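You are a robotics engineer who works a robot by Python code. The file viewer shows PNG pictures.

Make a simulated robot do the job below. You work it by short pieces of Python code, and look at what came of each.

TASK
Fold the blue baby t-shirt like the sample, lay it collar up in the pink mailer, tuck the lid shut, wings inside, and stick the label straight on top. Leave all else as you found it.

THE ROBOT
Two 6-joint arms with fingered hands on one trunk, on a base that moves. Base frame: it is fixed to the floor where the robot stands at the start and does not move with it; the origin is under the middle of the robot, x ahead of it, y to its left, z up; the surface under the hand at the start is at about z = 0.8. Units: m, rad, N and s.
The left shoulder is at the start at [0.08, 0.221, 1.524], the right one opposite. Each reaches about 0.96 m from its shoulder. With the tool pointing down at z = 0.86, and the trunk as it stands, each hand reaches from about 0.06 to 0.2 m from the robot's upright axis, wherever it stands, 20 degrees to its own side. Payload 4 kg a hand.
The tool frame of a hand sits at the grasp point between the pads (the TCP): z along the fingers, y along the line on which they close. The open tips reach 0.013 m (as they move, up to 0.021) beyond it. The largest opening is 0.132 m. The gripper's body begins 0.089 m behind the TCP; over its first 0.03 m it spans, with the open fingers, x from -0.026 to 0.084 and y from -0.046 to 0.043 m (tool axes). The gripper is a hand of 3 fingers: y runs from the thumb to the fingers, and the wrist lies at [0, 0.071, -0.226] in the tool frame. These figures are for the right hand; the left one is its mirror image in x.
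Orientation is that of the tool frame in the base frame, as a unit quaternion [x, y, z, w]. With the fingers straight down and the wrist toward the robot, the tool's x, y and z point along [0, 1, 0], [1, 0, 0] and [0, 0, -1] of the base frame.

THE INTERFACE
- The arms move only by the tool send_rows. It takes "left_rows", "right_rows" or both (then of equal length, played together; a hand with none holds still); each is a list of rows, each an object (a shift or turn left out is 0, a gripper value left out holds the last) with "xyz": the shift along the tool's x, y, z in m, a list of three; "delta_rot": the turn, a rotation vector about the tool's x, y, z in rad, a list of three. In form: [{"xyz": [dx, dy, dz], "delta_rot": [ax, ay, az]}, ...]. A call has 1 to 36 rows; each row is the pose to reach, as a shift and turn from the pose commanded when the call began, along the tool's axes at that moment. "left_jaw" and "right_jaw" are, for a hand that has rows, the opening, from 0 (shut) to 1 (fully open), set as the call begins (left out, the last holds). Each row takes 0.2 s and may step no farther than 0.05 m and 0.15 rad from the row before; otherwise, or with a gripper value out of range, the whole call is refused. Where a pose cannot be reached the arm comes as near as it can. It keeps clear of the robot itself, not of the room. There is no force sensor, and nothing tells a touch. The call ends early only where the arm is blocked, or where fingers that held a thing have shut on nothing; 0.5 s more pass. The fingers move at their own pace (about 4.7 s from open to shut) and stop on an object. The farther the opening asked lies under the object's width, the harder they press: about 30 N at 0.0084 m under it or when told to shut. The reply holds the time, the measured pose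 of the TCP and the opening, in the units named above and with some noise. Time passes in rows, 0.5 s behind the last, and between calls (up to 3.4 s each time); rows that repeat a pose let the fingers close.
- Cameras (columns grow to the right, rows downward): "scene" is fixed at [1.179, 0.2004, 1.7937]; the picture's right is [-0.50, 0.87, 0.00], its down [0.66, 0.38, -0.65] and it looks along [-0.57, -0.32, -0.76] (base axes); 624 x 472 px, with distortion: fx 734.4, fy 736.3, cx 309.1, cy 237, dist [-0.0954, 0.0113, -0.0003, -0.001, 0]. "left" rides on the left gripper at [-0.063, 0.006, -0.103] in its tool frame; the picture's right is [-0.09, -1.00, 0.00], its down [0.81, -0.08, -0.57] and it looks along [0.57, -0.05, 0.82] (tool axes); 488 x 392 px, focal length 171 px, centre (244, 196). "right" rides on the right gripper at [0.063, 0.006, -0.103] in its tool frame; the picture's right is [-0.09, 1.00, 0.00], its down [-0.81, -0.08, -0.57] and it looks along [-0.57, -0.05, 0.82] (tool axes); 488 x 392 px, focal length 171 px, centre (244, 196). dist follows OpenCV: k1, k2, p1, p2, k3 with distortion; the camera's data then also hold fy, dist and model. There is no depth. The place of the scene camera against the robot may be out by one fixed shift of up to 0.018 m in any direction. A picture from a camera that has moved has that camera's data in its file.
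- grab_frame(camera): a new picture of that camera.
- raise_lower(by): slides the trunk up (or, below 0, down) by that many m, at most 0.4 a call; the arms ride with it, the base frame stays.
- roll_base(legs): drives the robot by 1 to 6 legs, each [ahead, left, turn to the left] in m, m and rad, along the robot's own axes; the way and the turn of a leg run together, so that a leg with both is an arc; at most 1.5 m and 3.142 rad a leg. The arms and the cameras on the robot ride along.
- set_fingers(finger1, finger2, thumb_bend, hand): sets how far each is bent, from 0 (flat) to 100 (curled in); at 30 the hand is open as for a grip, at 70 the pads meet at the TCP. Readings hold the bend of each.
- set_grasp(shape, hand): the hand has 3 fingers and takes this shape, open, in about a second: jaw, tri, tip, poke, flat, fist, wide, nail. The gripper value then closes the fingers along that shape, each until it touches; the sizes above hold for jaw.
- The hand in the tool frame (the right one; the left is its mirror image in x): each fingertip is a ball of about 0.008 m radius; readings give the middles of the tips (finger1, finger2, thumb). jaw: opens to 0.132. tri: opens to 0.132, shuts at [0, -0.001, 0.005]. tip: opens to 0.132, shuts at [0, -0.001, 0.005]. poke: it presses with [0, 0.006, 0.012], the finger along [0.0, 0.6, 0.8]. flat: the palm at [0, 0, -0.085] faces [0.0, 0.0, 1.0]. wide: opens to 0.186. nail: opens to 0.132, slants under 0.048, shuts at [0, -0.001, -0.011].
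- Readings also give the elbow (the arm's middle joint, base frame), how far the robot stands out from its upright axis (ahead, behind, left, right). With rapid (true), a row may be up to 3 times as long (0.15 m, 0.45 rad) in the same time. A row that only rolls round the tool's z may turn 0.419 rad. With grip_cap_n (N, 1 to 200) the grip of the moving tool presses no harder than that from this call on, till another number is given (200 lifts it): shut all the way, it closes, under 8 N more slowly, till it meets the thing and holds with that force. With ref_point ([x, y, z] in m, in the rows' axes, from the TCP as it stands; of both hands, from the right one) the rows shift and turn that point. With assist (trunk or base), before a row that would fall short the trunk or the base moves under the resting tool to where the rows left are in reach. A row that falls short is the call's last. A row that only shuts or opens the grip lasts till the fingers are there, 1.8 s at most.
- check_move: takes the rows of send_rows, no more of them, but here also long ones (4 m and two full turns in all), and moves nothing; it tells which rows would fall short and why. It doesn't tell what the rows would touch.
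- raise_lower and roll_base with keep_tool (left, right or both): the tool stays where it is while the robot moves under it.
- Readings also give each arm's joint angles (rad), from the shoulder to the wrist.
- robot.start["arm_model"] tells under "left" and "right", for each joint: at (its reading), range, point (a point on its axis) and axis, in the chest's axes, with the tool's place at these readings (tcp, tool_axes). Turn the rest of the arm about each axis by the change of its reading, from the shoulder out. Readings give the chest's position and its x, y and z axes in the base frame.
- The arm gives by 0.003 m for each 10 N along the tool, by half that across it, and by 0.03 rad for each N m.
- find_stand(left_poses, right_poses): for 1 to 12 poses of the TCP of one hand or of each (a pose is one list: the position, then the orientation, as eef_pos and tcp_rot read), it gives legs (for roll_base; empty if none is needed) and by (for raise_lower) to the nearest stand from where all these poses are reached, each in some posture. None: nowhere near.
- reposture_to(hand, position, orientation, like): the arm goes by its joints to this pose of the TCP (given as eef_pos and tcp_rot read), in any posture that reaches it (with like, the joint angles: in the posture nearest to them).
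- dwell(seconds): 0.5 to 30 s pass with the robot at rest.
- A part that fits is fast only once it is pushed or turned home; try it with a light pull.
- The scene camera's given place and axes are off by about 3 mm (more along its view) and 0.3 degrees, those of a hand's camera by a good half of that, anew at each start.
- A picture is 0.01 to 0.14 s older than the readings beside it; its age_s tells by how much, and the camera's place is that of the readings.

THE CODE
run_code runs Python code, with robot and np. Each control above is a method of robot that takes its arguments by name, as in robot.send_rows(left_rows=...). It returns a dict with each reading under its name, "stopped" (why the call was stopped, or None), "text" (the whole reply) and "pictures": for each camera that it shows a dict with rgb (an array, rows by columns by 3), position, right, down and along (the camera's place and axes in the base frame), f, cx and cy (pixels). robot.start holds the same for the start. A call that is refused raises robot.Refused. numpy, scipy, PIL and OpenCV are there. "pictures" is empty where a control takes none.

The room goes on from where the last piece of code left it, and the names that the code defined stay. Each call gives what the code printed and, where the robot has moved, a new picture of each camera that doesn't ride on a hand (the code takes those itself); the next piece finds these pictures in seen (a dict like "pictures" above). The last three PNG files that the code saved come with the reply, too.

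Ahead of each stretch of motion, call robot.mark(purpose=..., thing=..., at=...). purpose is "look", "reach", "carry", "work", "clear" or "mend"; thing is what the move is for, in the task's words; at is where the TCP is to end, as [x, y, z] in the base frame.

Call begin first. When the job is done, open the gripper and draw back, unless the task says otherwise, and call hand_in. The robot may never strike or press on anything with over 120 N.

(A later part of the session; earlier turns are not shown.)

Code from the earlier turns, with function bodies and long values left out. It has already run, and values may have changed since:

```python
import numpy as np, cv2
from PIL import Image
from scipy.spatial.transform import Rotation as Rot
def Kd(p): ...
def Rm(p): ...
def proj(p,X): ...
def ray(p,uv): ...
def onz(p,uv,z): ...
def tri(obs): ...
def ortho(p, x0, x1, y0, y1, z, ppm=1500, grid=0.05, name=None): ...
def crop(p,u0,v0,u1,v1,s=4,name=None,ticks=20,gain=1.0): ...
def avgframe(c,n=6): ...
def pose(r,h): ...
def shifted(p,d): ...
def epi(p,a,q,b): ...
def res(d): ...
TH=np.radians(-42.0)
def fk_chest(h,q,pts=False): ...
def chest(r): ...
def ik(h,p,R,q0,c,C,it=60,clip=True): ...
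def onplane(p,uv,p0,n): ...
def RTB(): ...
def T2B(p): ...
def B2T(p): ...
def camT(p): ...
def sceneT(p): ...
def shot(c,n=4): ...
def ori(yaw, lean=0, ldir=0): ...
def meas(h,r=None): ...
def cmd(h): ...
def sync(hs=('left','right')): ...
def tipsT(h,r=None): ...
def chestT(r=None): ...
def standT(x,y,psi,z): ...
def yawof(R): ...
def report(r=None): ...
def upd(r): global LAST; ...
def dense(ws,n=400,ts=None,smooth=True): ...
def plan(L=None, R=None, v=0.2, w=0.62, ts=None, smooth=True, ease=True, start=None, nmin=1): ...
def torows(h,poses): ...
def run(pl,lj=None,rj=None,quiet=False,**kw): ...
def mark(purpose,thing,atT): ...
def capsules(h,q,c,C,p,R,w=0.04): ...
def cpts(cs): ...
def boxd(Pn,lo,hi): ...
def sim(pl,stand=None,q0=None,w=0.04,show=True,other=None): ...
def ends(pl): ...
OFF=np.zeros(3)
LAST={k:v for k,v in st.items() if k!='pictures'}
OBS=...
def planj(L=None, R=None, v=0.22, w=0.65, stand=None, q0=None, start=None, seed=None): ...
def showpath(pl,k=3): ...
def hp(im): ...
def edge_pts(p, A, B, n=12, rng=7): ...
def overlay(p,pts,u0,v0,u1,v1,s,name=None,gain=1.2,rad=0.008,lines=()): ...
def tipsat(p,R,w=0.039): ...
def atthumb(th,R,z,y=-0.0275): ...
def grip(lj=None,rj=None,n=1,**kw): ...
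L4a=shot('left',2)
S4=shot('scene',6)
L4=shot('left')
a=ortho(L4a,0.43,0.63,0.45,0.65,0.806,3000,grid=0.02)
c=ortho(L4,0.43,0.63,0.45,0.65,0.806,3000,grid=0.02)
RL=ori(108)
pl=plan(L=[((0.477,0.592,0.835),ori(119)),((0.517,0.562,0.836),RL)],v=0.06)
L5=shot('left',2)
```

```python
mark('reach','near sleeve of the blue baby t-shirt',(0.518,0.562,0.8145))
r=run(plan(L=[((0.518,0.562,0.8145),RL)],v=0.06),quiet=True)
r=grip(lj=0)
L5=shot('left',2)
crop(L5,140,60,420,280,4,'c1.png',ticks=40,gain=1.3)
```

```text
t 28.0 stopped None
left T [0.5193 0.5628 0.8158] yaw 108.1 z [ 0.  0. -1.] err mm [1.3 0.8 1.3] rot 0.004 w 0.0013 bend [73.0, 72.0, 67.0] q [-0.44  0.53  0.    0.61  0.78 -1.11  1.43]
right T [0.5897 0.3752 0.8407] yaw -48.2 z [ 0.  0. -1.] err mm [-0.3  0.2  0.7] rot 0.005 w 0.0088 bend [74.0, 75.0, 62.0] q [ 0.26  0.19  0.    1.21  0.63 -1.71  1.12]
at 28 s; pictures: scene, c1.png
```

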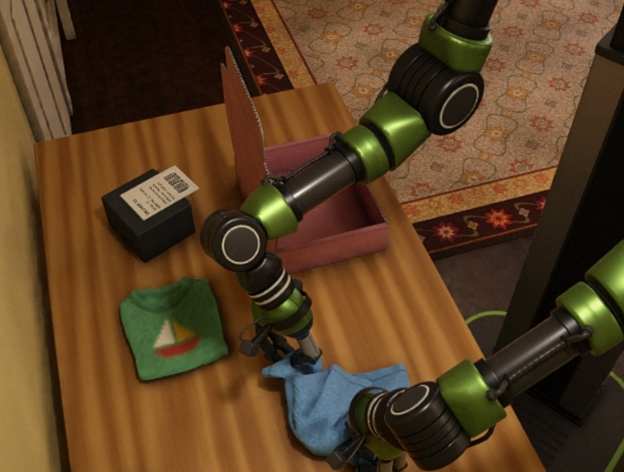

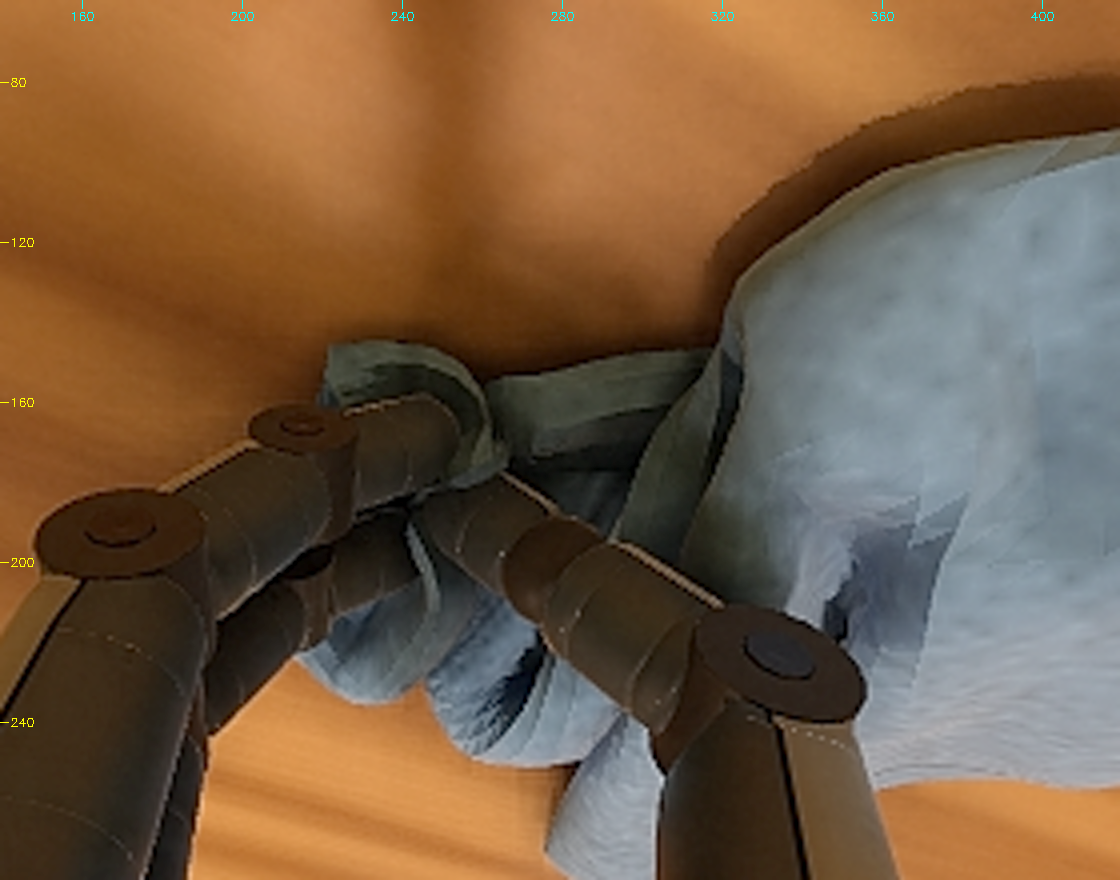

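```python
def baseT(r=None):
    x,y,hd=(r or LAST)['robot x, y, heading'];p=B2T([x,y,0]);return p[0],p[1],np.degrees(hd-TH-OFF[2])
def rob(p,R,b=None):
    x,y,psi=b or baseT();Z=Rot.from_euler('z',np.radians(psi));return (Z.apply(p)+[x,y,0],Z*R)
print(baseT())
Lf=rob((0.48,0.135,1.13),ori(90,25,0));Rf=rob((0.48,-0.075,1.13),ori(-100,25,0))
Ls=[((0.505,0.585,0.88),ori(111,4,32)),((0.44,0.66,1.0),ori(117,14,32)),Lf]
Rs=[((0.575,0.39,0.89),ori(-52,4,32)),((0.535,0.473,1.0),ori(-60,14,32)),Rf]
pl=plan(L=Ls,R=Rs,v=0.13);q=sim(pl);print(Lf[0],Rf[0],[round(np.linalg.norm(a[0]-b[0]),3) for a,b in zip(pl['left'],pl['right'])])
print(robot.check_move(left_rows=torows('left',pl['left']),right_rows=torows('right',pl['right']))['text'])
```

```text
(np.float64(0.02845079602178701), np.float64(0.3442630421722998), np.float64(31.9732385852106))
rows 16 {'right-wings': (0.014, (0, 'fore2'))}
  left ikerr 0.0000 min [-0.44 -0.05  0.69  0.63 -1.74  1.46] max [-0.04  0.5   2.3   0.76 -1.15  1.76] end [-0.04 -0.05  2.3   0.69 -1.74  1.76] maxstep 0.22
  right ikerr 0.0000 min [-0.26 -0.06  1.23  0.53 -1.73  1.14] max [ 0.26  0.19  2.3   0.72 -1.52  2.02] end [-0.26 -0.06  2.3   0.53 -1.52  2.02] maxstep 0.11
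[0.36414702 0.71295403 1.13      ] [0.47534688 0.53481197 1.13      ] [np.float64(0.203), np.float64(0.205), np.float64(0.207), np.float64(0.209), np.float64(0.21), np.float64(0.21), np.float64(0.21), np.float64(0.21), np.float64(0.21), np.float64(0.21), np.float64(0.21), np.float64(0.21), np.float64(0.21), np.float64(0.21), np.float64(0.21), np.float64(0.21)]
every row is in reach
left fingertips at the last pose, as now bent (base frame): [[0.759, 0.284, 1.131], [0.738, 0.29, 1.122], [0.745, 0.274, 1.128]]
right fingertips at the last pose, as now bent (base frame): [[0.723, 0.077, 1.133], [0.703, 0.086, 1.124], [0.717, 0.097, 1.131]]
at 28 s; pictures: scene
```

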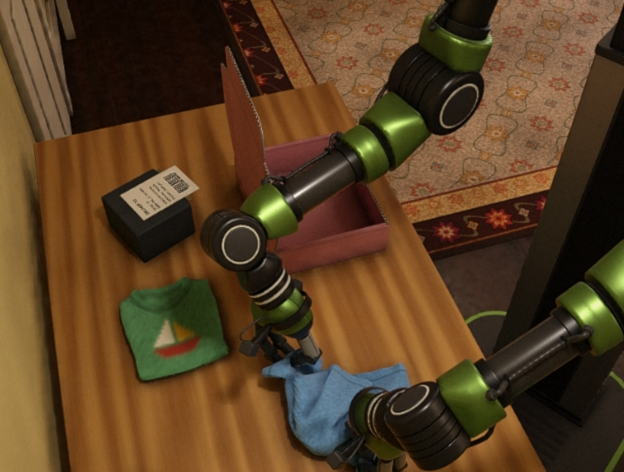

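```python
Lf=rob((0.52,0.125,1.13),ori(90,25,0));Rf=rob((0.52,-0.085,1.13),ori(-100,25,0))
Ls=[((0.507,0.585,0.88),ori(111,4,32)),((0.455,0.665,1.0),ori(117,14,32)),Lf]
Rs=[((0.577,0.39,0.89),ori(-52,4,32)),((0.55,0.478,1.0),ori(-60,14,32)),Rf]
pl=plan(L=Ls,R=Rs,v=0.13)
mark('work','lift the blue baby t-shirt to unfold it',Rf[0])
r=run(pl)
R6=shot('right',2);L6=shot('left',2)
crop(R6,0,0,488,392,2,'c2.png',ticks=40,gain=1.2)
crop(L6,0,0,488,392,2,'c3.png',ticks=40,gain=1.2)
```

```text
t 31.8 stopped None
left T [0.4021 0.7259 1.1303] yaw 121.9 z [ 0.36  0.23 -0.91] err mm [-1.2  0.3  0.3] rot 0.005 w 0.0011 bend [73.0, 72.0, 67.0] q [-0.06  0.04  0.    2.21  0.68 -1.72  1.76]
right T [0.514  0.5482 1.1305] yaw -67.2 z [ 0.36  0.22 -0.9 ] err mm [-0.5  0.7  0.5] rot 0.004 w 0.0087 bend [74.0, 75.0, 62.0] q [-0.21  0.02  0.    2.21  0.56 -1.53  1.98]
at 32 s; pictures: scene, c2.png, c3.png
```

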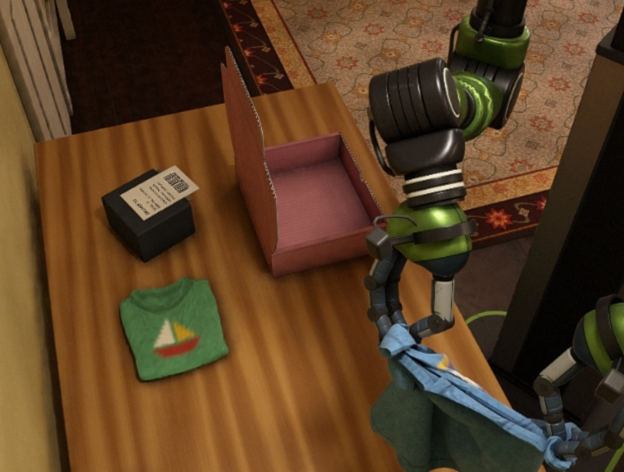

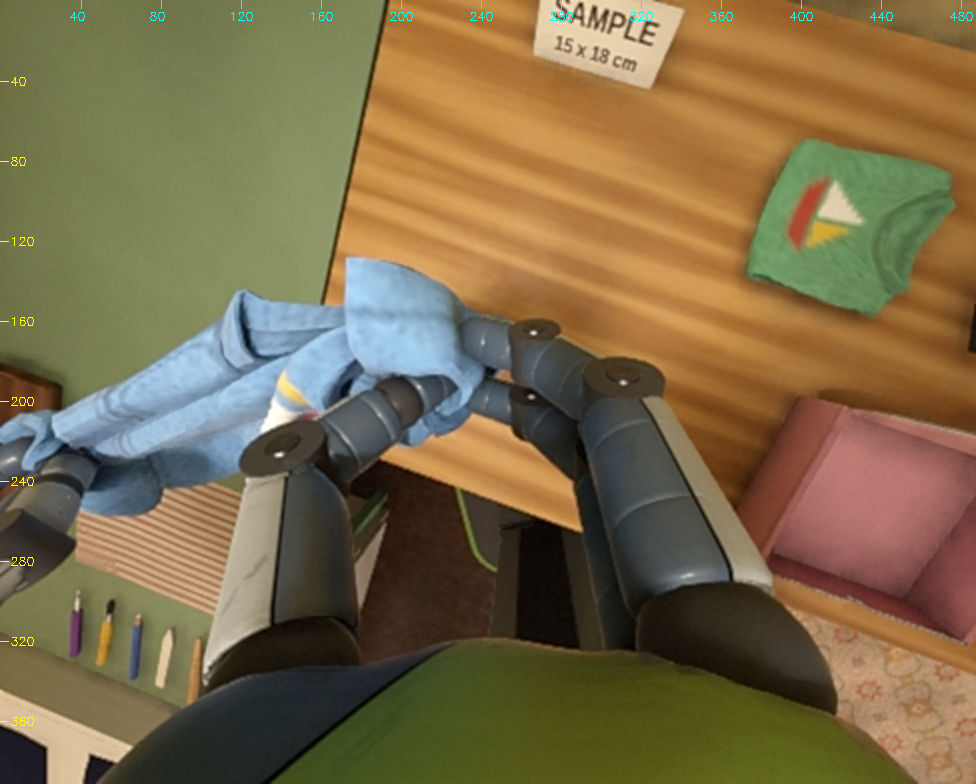

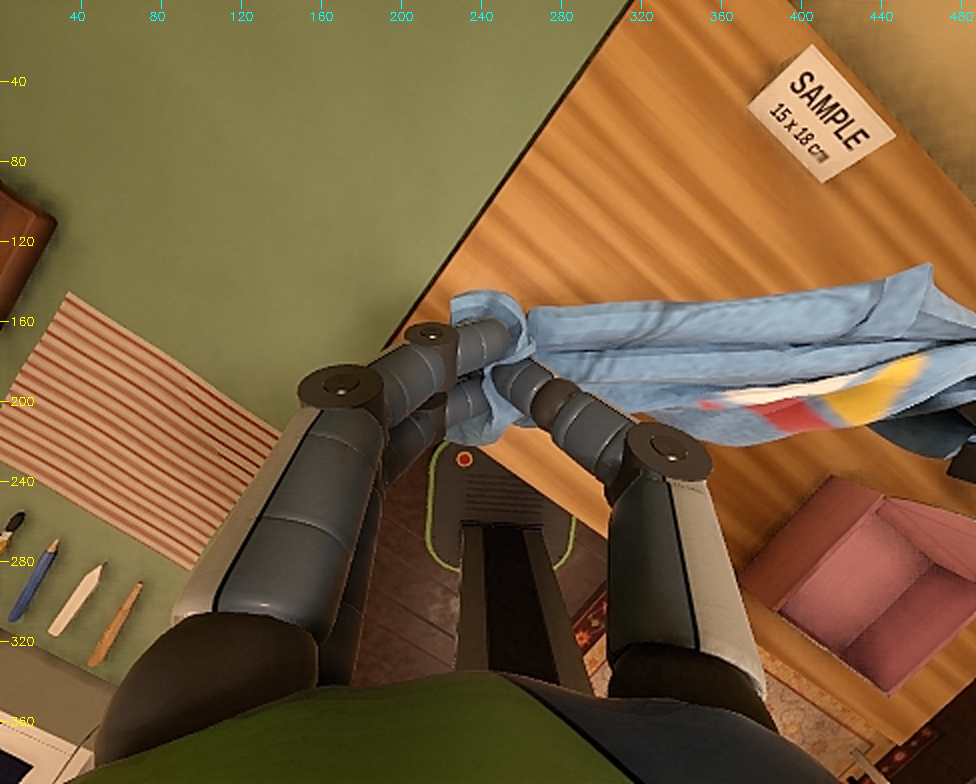

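```python
S6=shot('scene',6);R6=shot('right');L6=shot('left')
crop(S6,350,280,624,472,4,'c1.png',ticks=20,gain=1.4)
crop(R6,0,110,260,280,5,'c2.png',ticks=20,gain=1.0)
crop(L6,210,110,488,260,4,'c3.png',ticks=20,gain=1.0)
```

```text
at 36 s; pictures: c1.png, c2.png, c3.png
```

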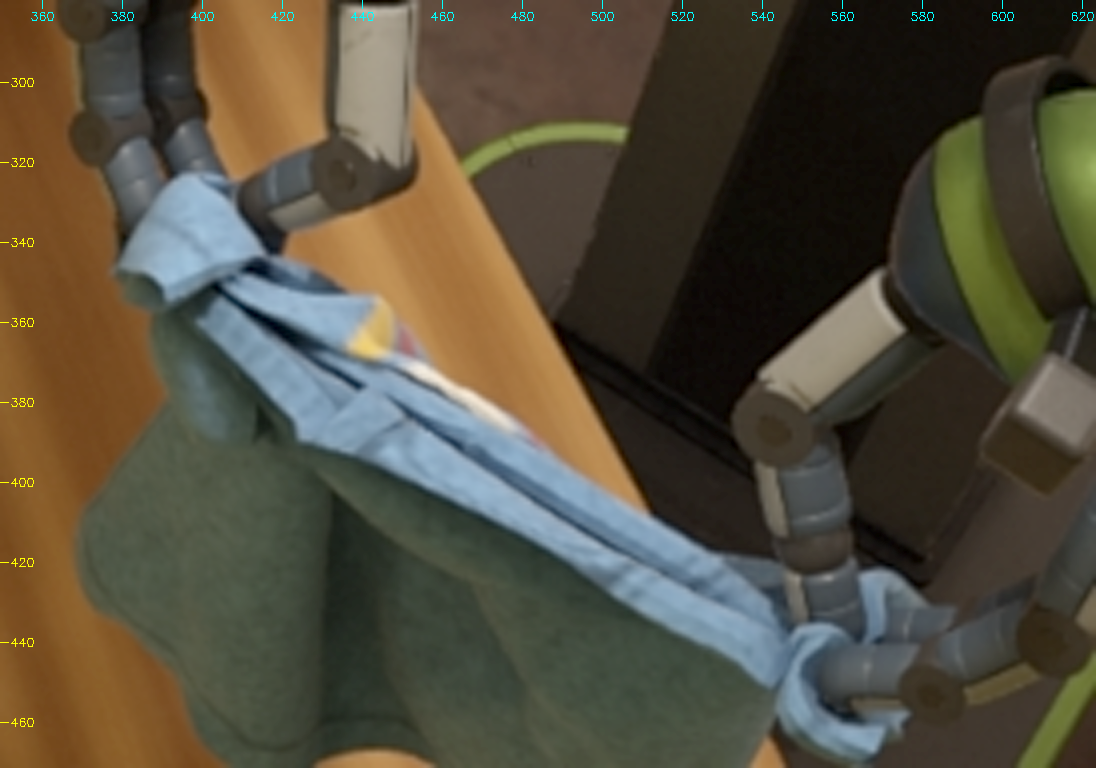

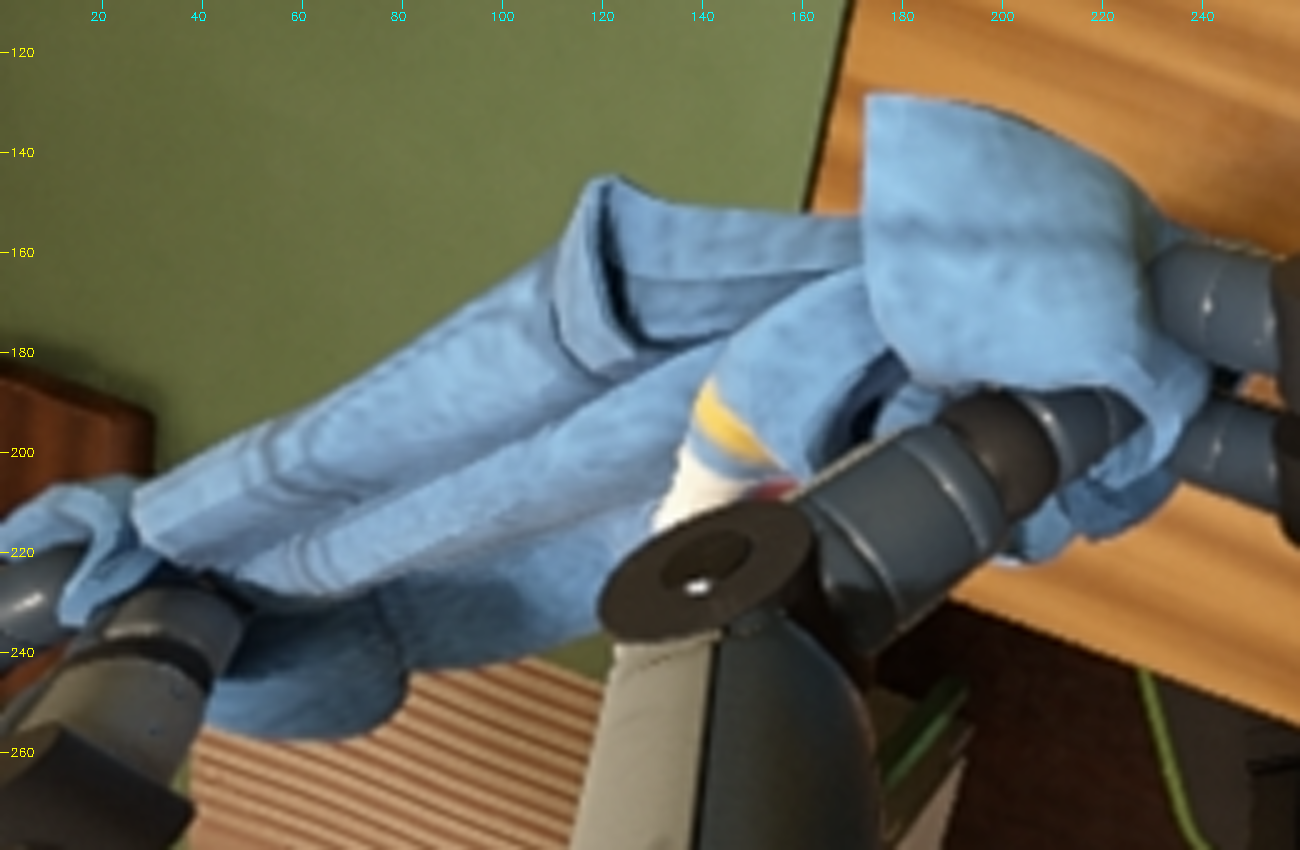

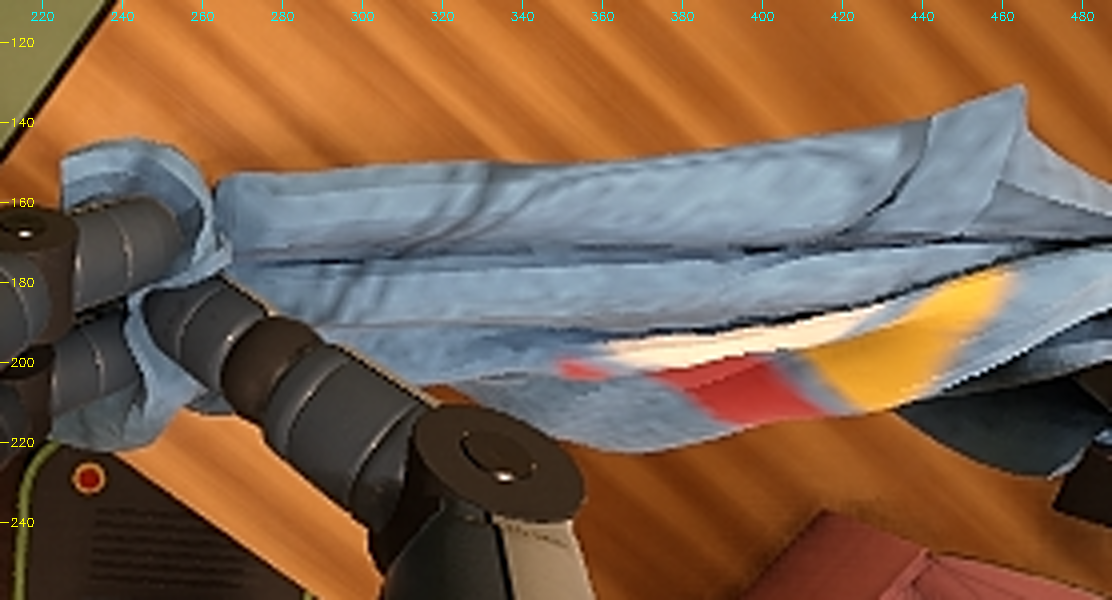

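```python
def leg_to(x,y,psi):
    bx,by,bp=baseT();th=np.radians(psi-bp);d=Rot.from_euler('z',-np.radians(bp)-th/2).apply([x-bx,y-by,0])
    k=1 if abs(th)<1e-6 else (th/2)/np.sin(th/2)
    return [float(d[0]*k),float(d[1]*k),float(th)]
lg=leg_to(0.07,0.50,0);print(lg)
mark('carry','blue baby t-shirt',(0.59,0.415,1.13))
r=upd(robot.roll_base(legs=[lg]));sync();report();print(baseT())
```

```text
[0.08391893340497392, 0.1400813407857477, -0.5580382858376185]
t 38.0 stopped None
left T [0.5901 0.6303 1.1302] yaw 90.4 z [ 0.43  0.01 -0.9 ] err mm [0. 0. 0.] rot 0.000 w 0.0009 bend [73.0, 72.0, 67.0] q [-0.06  0.04  0.    2.21  0.67 -1.72  1.76]
right T [0.5933 0.4204 1.1305] yaw -98.7 z [ 0.43  0.   -0.9 ] err mm [0. 0. 0.] rot 0.000 w 0.0086 bend [74.0, 75.0, 62.0] q [-0.21  0.02  0.    2.21  0.56 -1.53  1.98]
(np.float64(0.07049437191080789), np.float64(0.49797822595862634), np.float64(0.3459682939891544))
at 38 s; pictures: scene
```

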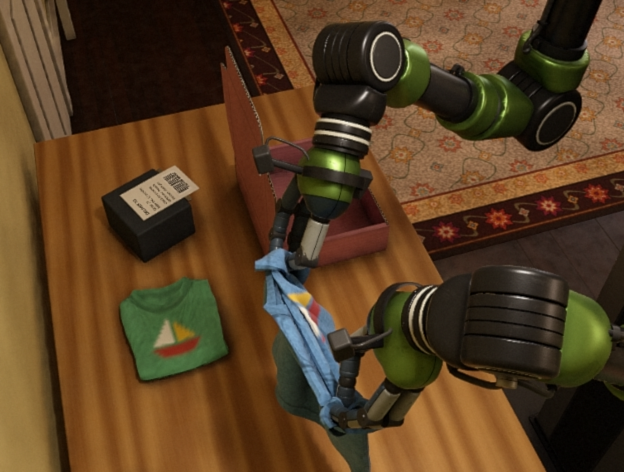

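```python
S7=shot('scene',6);R7=shot('right');L7=shot('left')
crop(S7,230,210,430,472,4,'c1.png',ticks=20,gain=1.5)
crop(R7,0,90,300,290,4,'c2.png',ticks=20,gain=1.2)
crop(L7,0,0,488,392,2,'c3.png',ticks=40,gain=1.0)
print(LAST['right_fingertips'],LAST['left_fingertips'])
```

```text
[[0.0123, -0.0025, 0.003], [-0.0123, -0.0031, 0.0018], [0.0003, -0.0168, 0.0012]] [[-0.0119, -0.0012, 0.0043], [0.0118, 0.0015, 0.0034], [0.0, -0.011, 0.0022]]
at 42 s; pictures: c1.png, c2.png, c3.png
```

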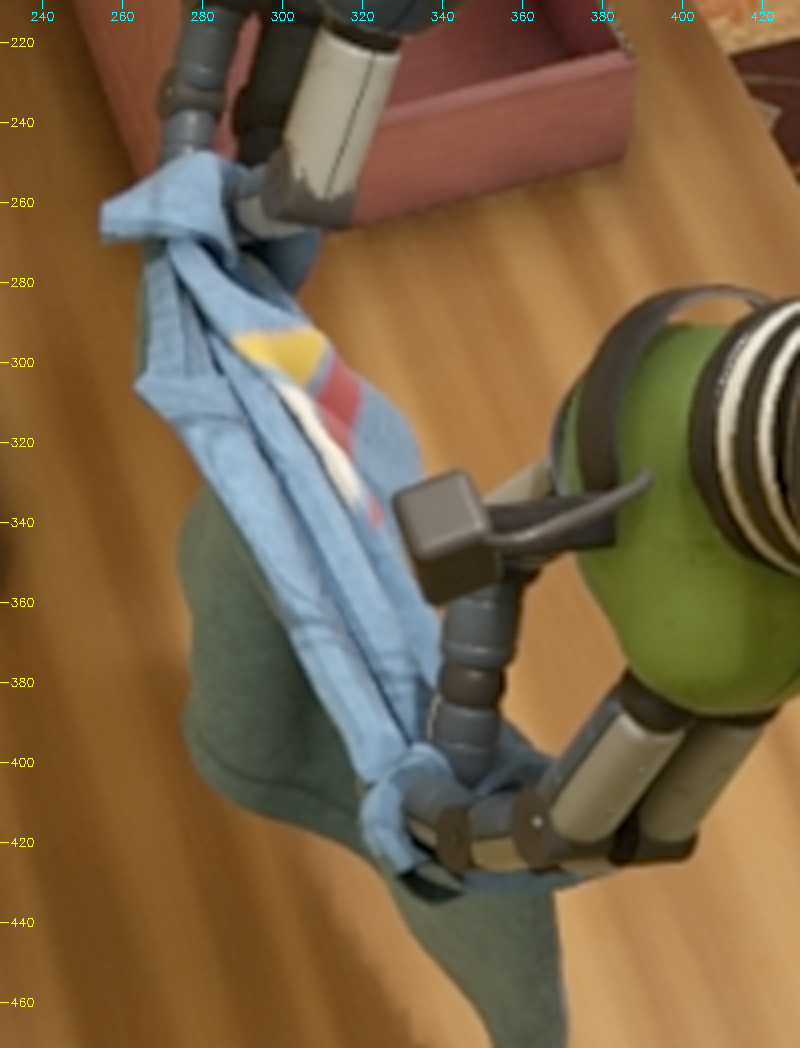

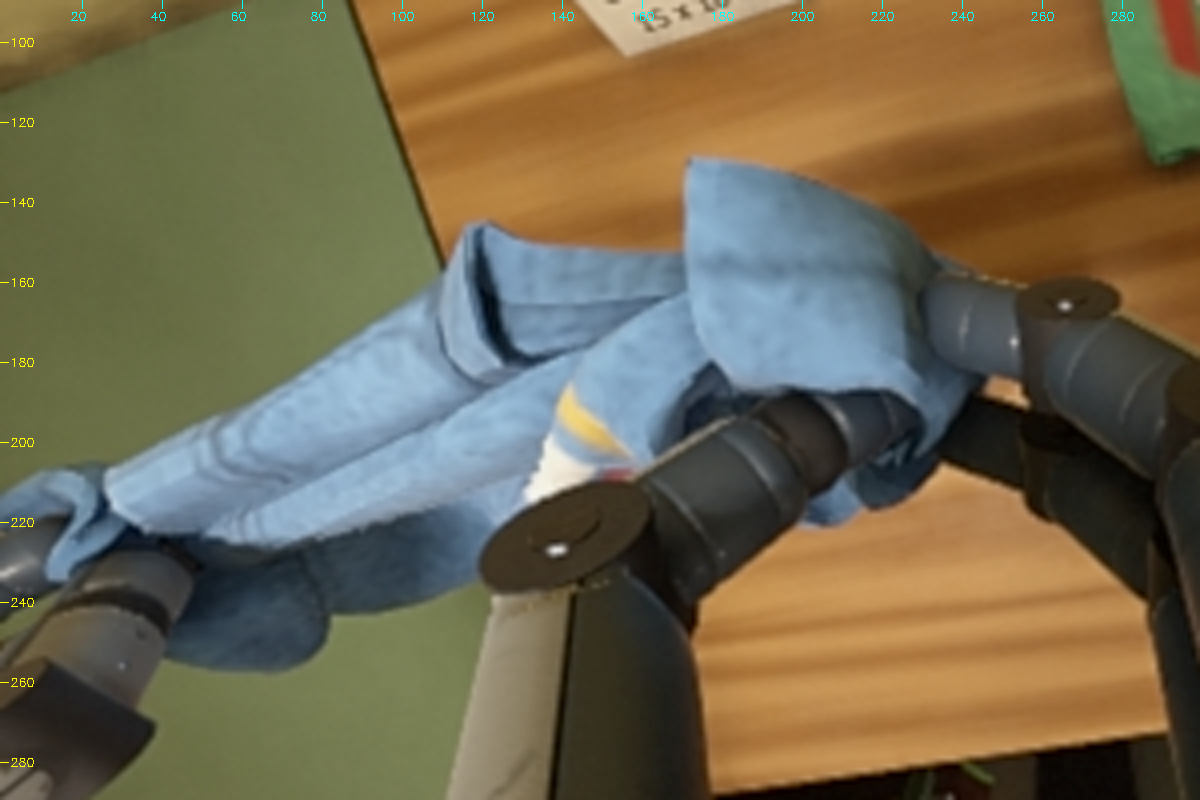

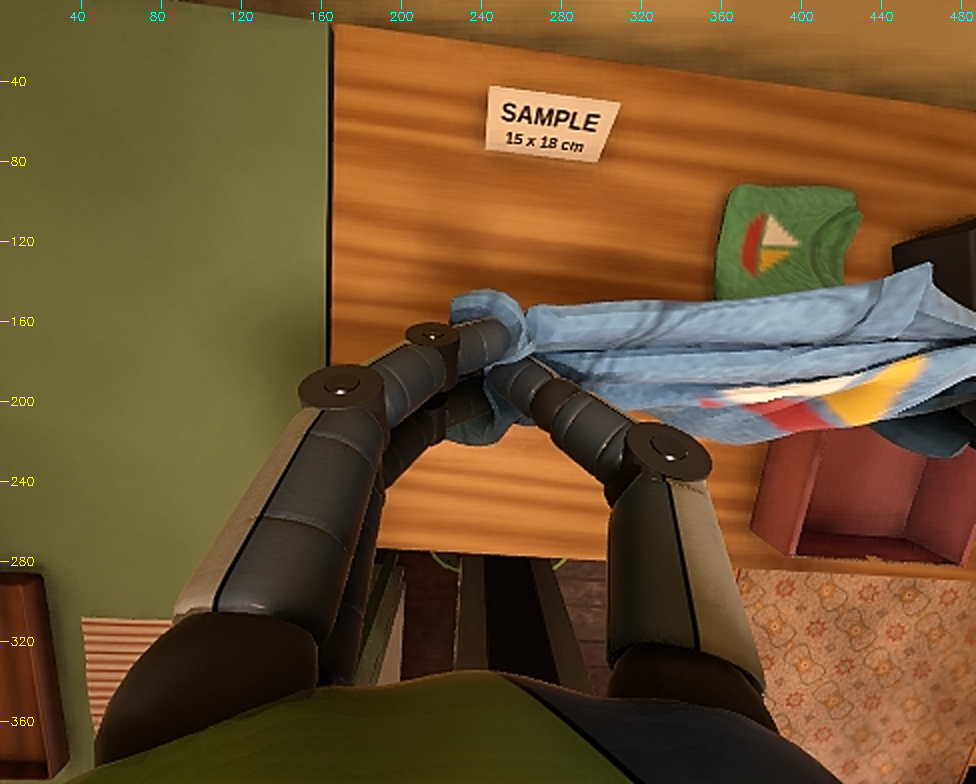

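```python
OBS['table']=([0.287,-0.27,0.76],[0.92,1.5,0.8]);OBS['sign']=([0.815,0.49,0.8],[0.87,0.63,0.85])
print(onplane(S7,[(280,405),(276,350),(322,425),(360,470)],[0.6,0,0],[1,0,0]).round(3))
def both(x,z,lean,yl=0.66,yr=0.45): return ((x,yl,z),ori(90,lean,0)),((x,yr,z),ori(-100,lean,0))
W=[both(0.73,1.13,25),both(0.745,1.12,25),both(0.66,1.06,30),both(0.52,0.93,45),both(0.41,0.86,58)]
W=[W[0]]+W[2:]
pl=plan(L=[w[0] for w in W],R=[w[1] for w in W],v=0.14);q=sim(pl)
print(robot.check_move(left_rows=torows('left',pl['left']),right_rows=torows('right',pl['right']))['text'])
```

```text
[[0.6   0.381 0.703]
 [0.6   0.377 0.865]
 [0.6   0.58  1.017]
 [0.6   0.686 1.129]]
rows 22 {}
  left ikerr 0.0000 min [-0.06 -0.64  1.62  0.68 -1.72 -0.04] max [ 0.15  0.36  2.15  1.52 -0.8   1.75] end [ 0.15 -0.64  1.62  1.52 -0.83 -0.04] maxstep 0.20
  right ikerr 0.0000 min [-1.02 -0.52  1.54  0.36 -1.53  1.12] max [-0.2   0.35  2.15  1.    0.35  1.97] end [-1.02 -0.52  1.54  0.92  0.35  1.27] maxstep 0.65
right hand would fall short: row 20 (row 20: the arm can't take that pose from this posture; short by 0.014 m and 0.017 rad; another posture of the arm reaches the last pose; with assist the robot looks for a place from which the rows are in reach)
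left fingertips at the last pose, as now bent (base frame): [[0.752, 0.208, 0.868], [0.744, 0.219, 0.848], [0.739, 0.206, 0.859]]
right fingertips at the last pose, as now bent (base frame): [[0.611, 0.054, 0.869], [0.605, 0.066, 0.849], [0.618, 0.071, 0.862]]
at 46 s; pictures: scene
```

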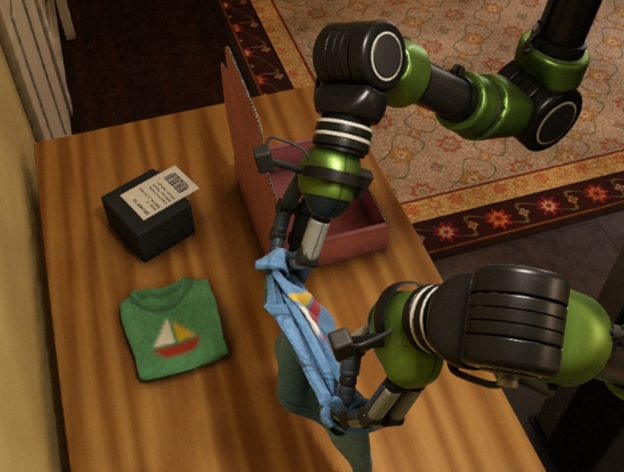

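```python
def both(x,z,ll,lr,yl=0.66,yr=0.45): return ((x,yl,z),ori(90,ll,0)),((x,yr,z),ori(-100,lr,0))
W=[both(0.73,1.13,25,25),both(0.66,1.06,30,25),both(0.52,0.93,45,25),both(0.41,0.86,58,25)]
pl=plan(L=[w[0] for w in W],R=[w[1] for w in W],v=0.14);q=sim(pl)
ck=robot.check_move(left_rows=torows('left',pl['left']),right_rows=torows('right',pl['right']))['text'];print(ck)
if ck.startswith('every'):
    mark('work','lay the blue baby t-shirt face down',(0.41,0.45,0.86))
    r=run(pl)
    R8=shot('right',2);L8=shot('left',2)
    crop(R8,0,0,488,392,2,'c2.png',ticks=40,gain=1.2)
    crop(L8,0,0,488,392,2,'c3.png',ticks=40,gain=1.2)
```

```text
rows 22 {}
  left ikerr 0.0000 min [-0.06 -0.64  1.62  0.68 -1.72 -0.04] max [ 0.15  0.36  2.15  1.52 -0.8   1.75] end [ 0.15 -0.64  1.62  1.52 -0.83 -0.04] maxstep 0.20
  right ikerr 0.0000 min [-0.58 -0.48  1.74  0.56 -1.53  1.76] max [-0.2   0.36  2.15  0.58 -0.59  1.97] end [-0.58 -0.48  1.82  0.56 -0.59  1.82] maxstep 0.09
every row is in reach
left fingertips at the last pose, as now bent (base frame): [[0.752, 0.208, 0.868], [0.744, 0.219, 0.848], [0.739, 0.206, 0.859]]
right fingertips at the last pose, as now bent (base frame): [[0.614, 0.052, 0.862], [0.601, 0.07, 0.853], [0.618, 0.07, 0.86]]
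t 54.5 stopped None
left T [0.4084 0.6596 0.8606] yaw 89.9 z [ 0.85  0.   -0.53] err mm [-1.6 -0.4  0.6] rot 0.004 w 0.0008 bend [73.0, 72.0, 67.0] q [ 0.16 -0.64  0.    1.63  1.51 -0.84 -0.05]
right T [0.4082 0.45   0.8605] yaw -99.1 z [ 0.42 -0.   -0.91] err mm [-1.8  0.   0.5] rot 0.002 w 0.0086 bend [74.0, 75.0, 62.0] q [-0.6  -0.49  0.    1.83  0.53 -0.58  1.86]
at 55 s; pictures: scene, c2.png, c3.png
```

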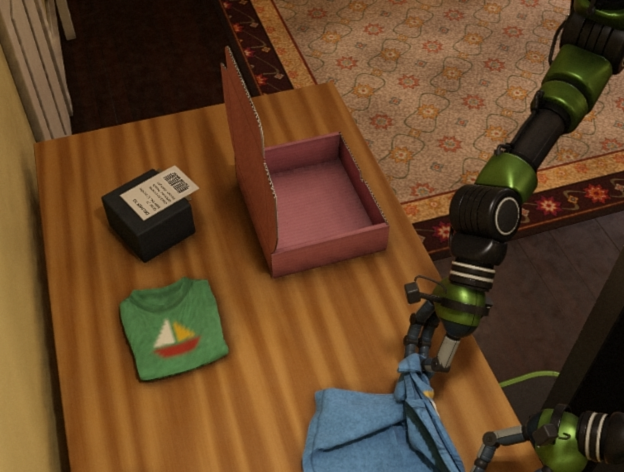

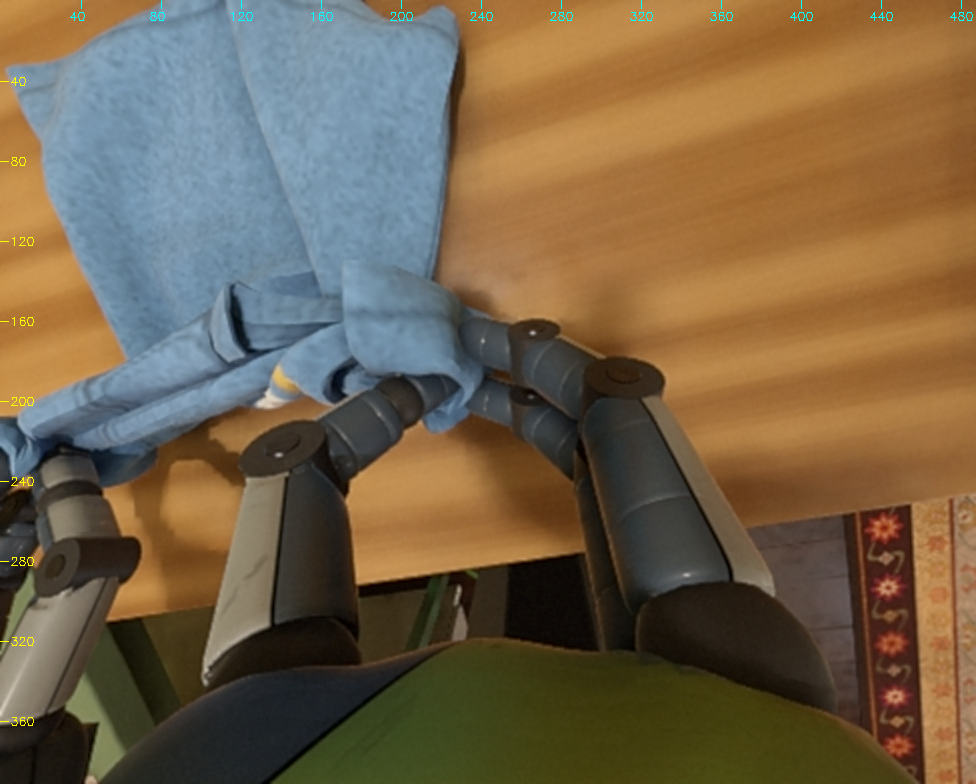

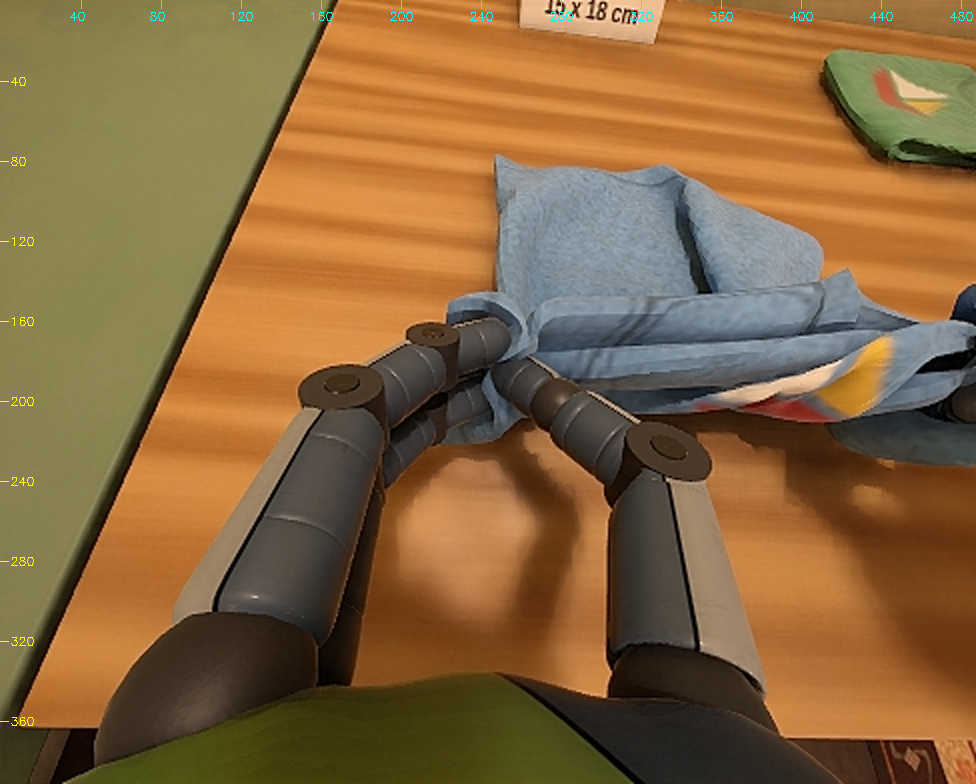

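```python
S8=shot('scene',6);R8=shot('right');L8=shot('left')
ims=[ortho(p,0.3,0.75,0.38,0.75,0.805,1200) for p in (S8,R8,L8)]
Image.fromarray(np.hstack(ims)).save('o.png')
crop(S8,290,330,500,472,5,'c1.png',gain=1.3)
crop(L8,200,60,488,260,4,'c3.png',gain=1.1)
```

```text
at 59 s; pictures: o.png, c1.png, c3.png
```

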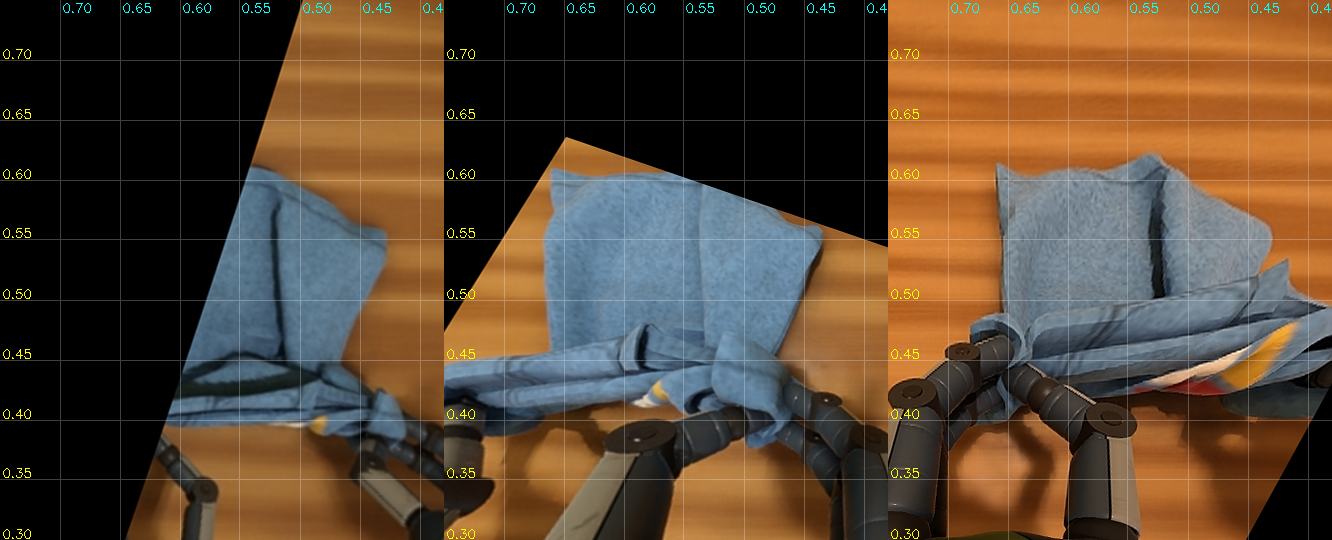

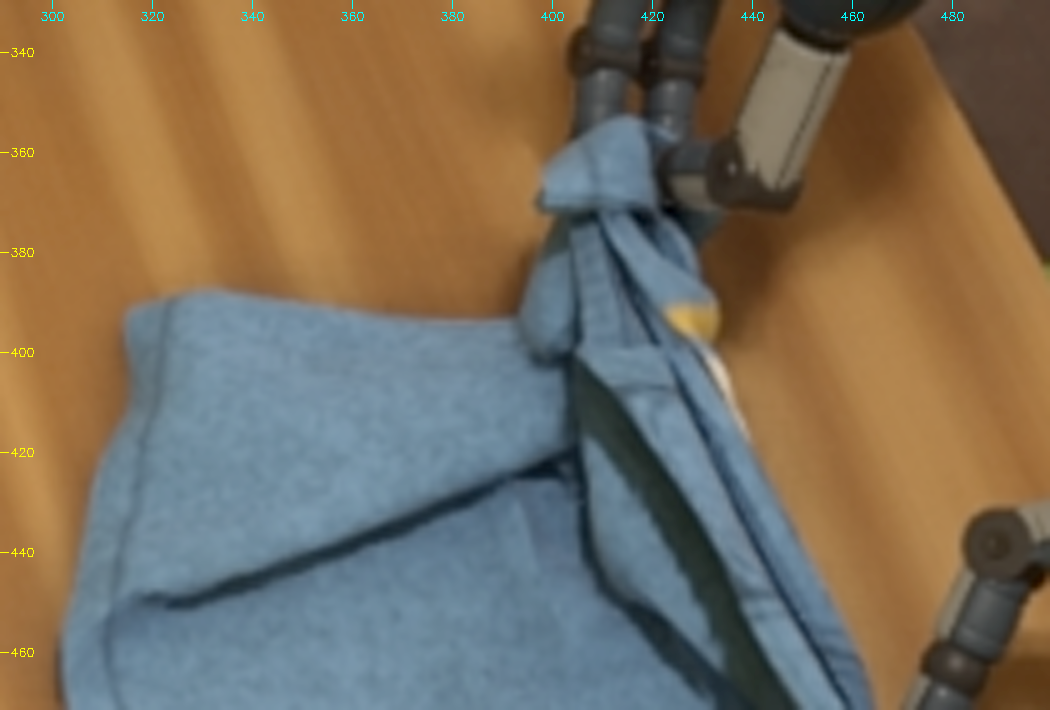

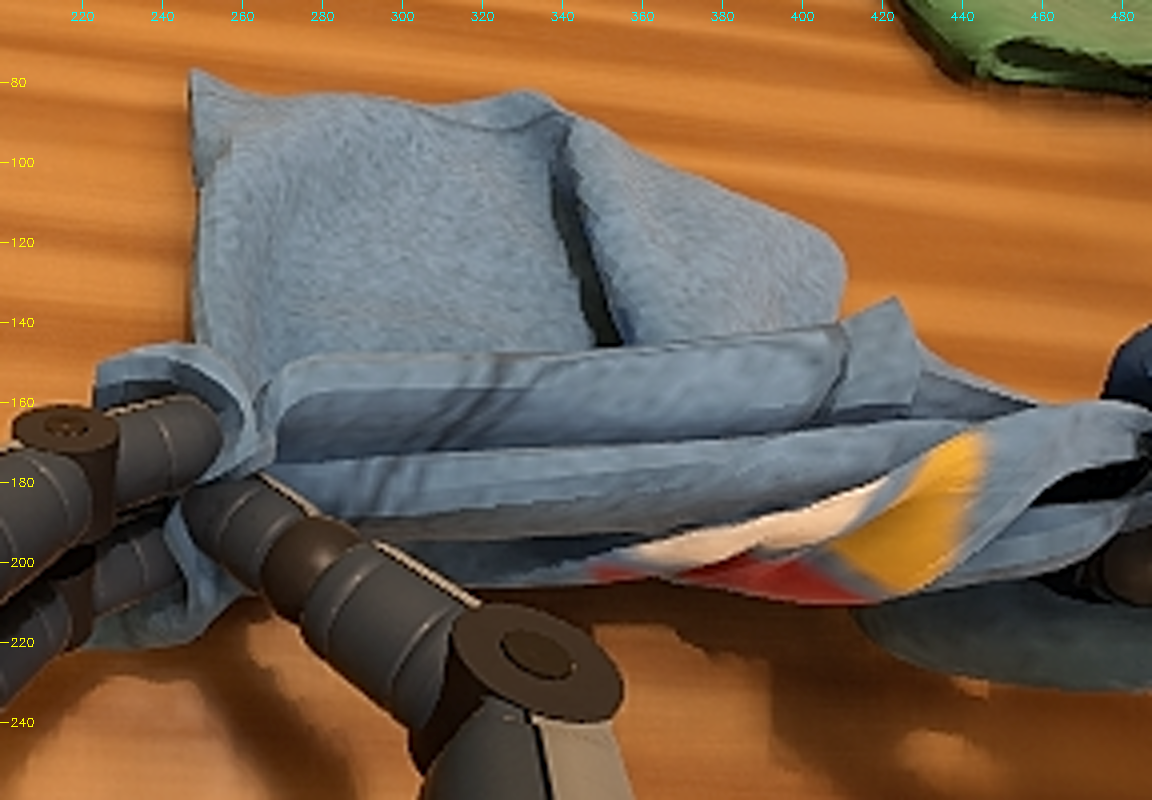

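```python
print('collar',tri([(S8,(406,399)),(R8,(116,142)),(L8,(423,134))]))
pl=plan(R=[((0.41,0.39,0.865),ori(-100,25,0))],v=0.05);sim(pl)
mark('mend','free the chest of the blue baby t-shirt from the sleeve pinch',(0.41,0.39,0.865))
r=run(pl,rj=0,grip_cap_n=2)
print(r['right_fingertips'])
R9=shot('right',2);L9=shot('left',2)
crop(R9,0,60,320,300,3,'c2.png',ticks=40,gain=1.2)
crop(L9,200,60,488,260,3,'c3.png',ticks=40,gain=1.2)
```

```text
collar (array([0.45553795, 0.51936374, 0.87635256]), array([0.0045, 0.0008, 0.0045]))
rows 8 {}
  right ikerr 0.0000 min [-0.56 -0.54  1.82  0.58 -0.77  1.42] max [-0.26 -0.48  1.87  0.8  -0.6   1.79] end [-0.26 -0.54  1.87  0.8  -0.77  1.42] maxstep 0.06
t 62.3 stopped None
left T [0.4084 0.6594 0.8608] yaw 89.9 z [ 0.85 -0.   -0.53] err mm [-1.6 -0.6  0.8] rot 0.004 w 0.0008 bend [73.0, 73.0, 67.0] q [ 0.16 -0.64  0.    1.63  1.51 -0.84 -0.04]
right T [0.4095 0.3893 0.8651] yaw -99.2 z [ 0.42 -0.   -0.91] err mm [-0.5 -0.7  0.1] rot 0.003 w 0.0037 bend [74.0, 73.0, 63.0] q [-0.27 -0.55  0.    1.88  0.79 -0.76  1.43]
[[0.0108, -0.0019, 0.0043], [-0.0122, -0.001, 0.0042], [0.0001, -0.0191, 0.0042]]
at 63 s; pictures: scene, c2.png, c3.png
```

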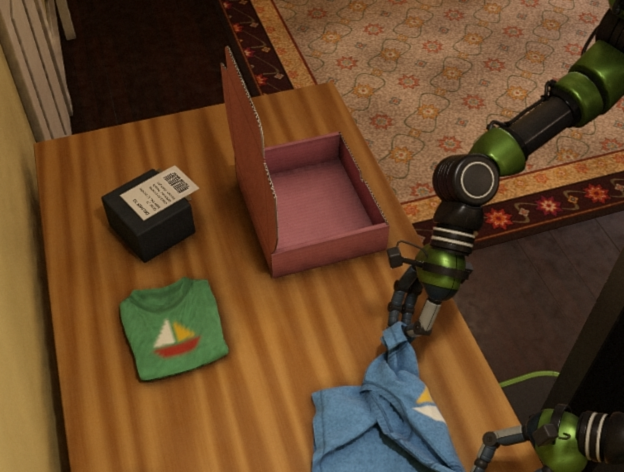

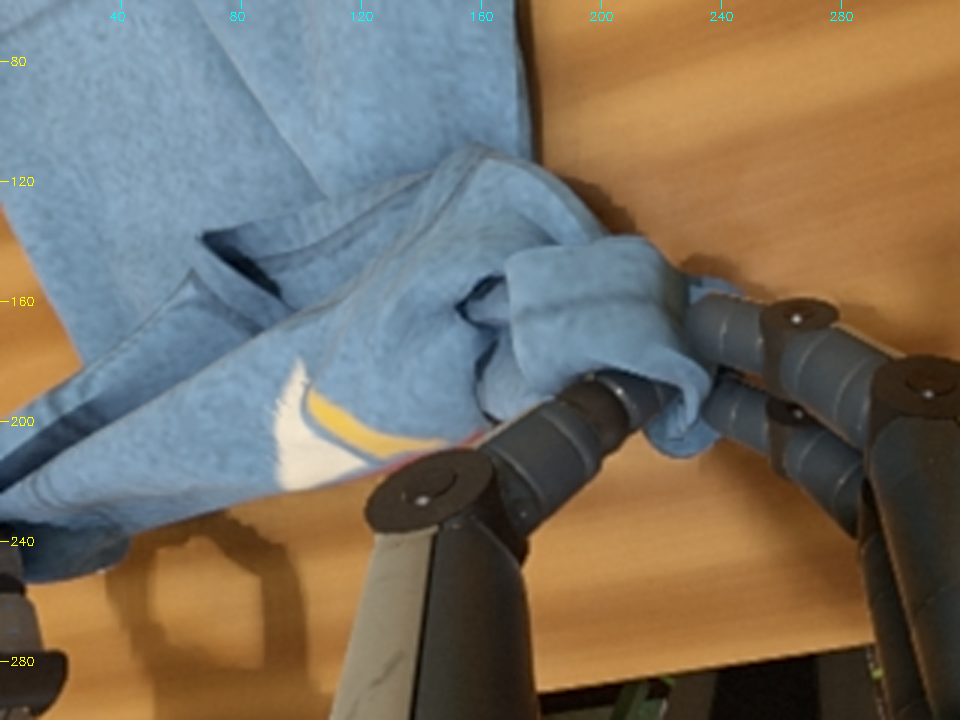

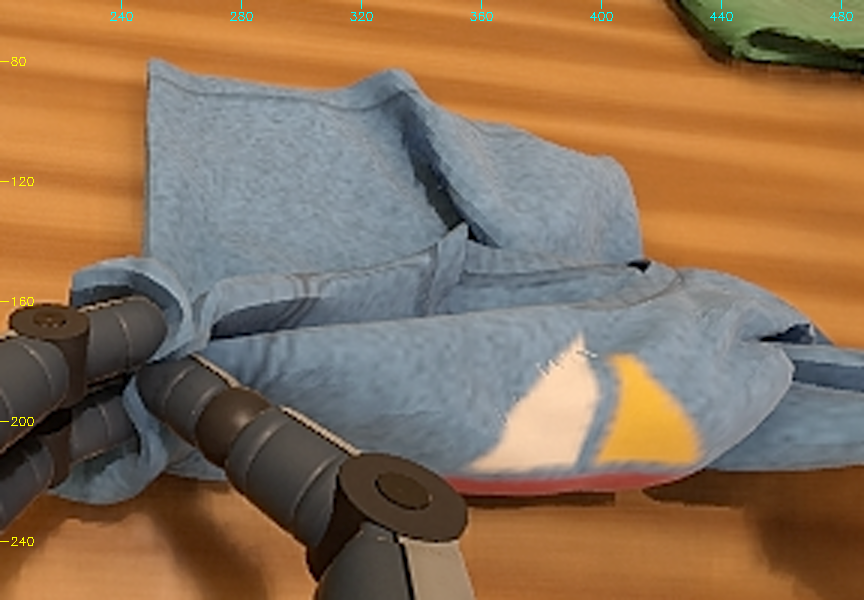

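```python
Ls=[((0.45,0.664,0.93),ori(90,58,0)),((0.58,0.668,1.06),ori(90,58,0)),((0.68,0.67,1.15),ori(90,58,0))]
Rs=[((0.45,0.365,0.93),ori(-100,20,0)),((0.58,0.345,1.06),ori(-100,15,0)),((0.68,0.335,1.15),ori(-100,15,0))]
pl=plan(L=Ls,R=Rs,v=0.13);q=sim(pl)
ck=robot.check_move(left_rows=torows('left',pl['left']),right_rows=torows('right',pl['right']))['text'];print(ck)
if ck.startswith('every'):
    mark('work','lift and spread the blue baby t-shirt',Rs[-1][0])
    r=run(pl,rj=0,grip_cap_n=200)
```

```text
rows 17 {}
  left ikerr 0.0000 min [ 0.06 -0.65  1.66  0.82 -1.2   0.02] max [ 0.15 -0.04  2.11  1.48 -0.83  1.16] end [ 0.06 -0.04  2.08  0.82 -1.2   1.16] maxstep 0.10
  right ikerr 0.0000 min [-0.22 -0.53  1.86  0.68 -1.77  1.44] max [ 0.03  0.36  2.09  0.78 -0.84  1.94] end [ 0.03  0.36  1.86  0.71 -1.77  1.94] maxstep 0.12
every row is in reach
left fingertips at the last pose, as now bent (base frame): [[0.959, 0.035, 1.159], [0.951, 0.046, 1.138], [0.946, 0.033, 1.149]]
right fingertips at the last pose, as now bent (base frame): [[0.738, -0.215, 1.149], [0.723, -0.197, 1.142], [0.745, -0.195, 1.147]]
t 70.1 stopped None
left T [0.6791 0.6692 1.1513] yaw 89.8 z [ 0.85 -0.   -0.53] err mm [-0.9 -0.8  1.3] rot 0.006 w 0.0008 bend [73.0, 73.0, 67.0] q [ 0.06 -0.06  0.    2.11  0.82 -1.22  1.16]
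right T [0.6808 0.3349 1.1498] yaw -99.9 z [ 0.26  0.   -0.97] err mm [ 0.8 -0.1 -0.2] rot 0.006 w 0.004 bend [75.0, 75.0, 63.0] q [ 0.03  0.35  0.    1.89  0.72 -1.78  1.95]
at 70 s; pictures: scene
```

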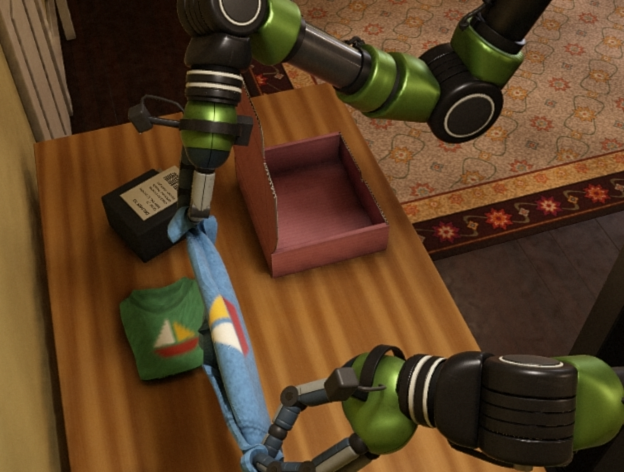

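```python
S9=shot('scene');R9=shot('right',2);L9=shot('left',2)
crop(S9,130,140,400,472,3,'c1.png',gain=1.4)
crop(R9,0,0,488,392,2,'c2.png',ticks=40,gain=1.2)
crop(L9,0,0,488,392,2,'c3.png',ticks=40,gain=1.2)
```

```text
at 72 s; pictures: c1.png, c2.png, c3.png
```

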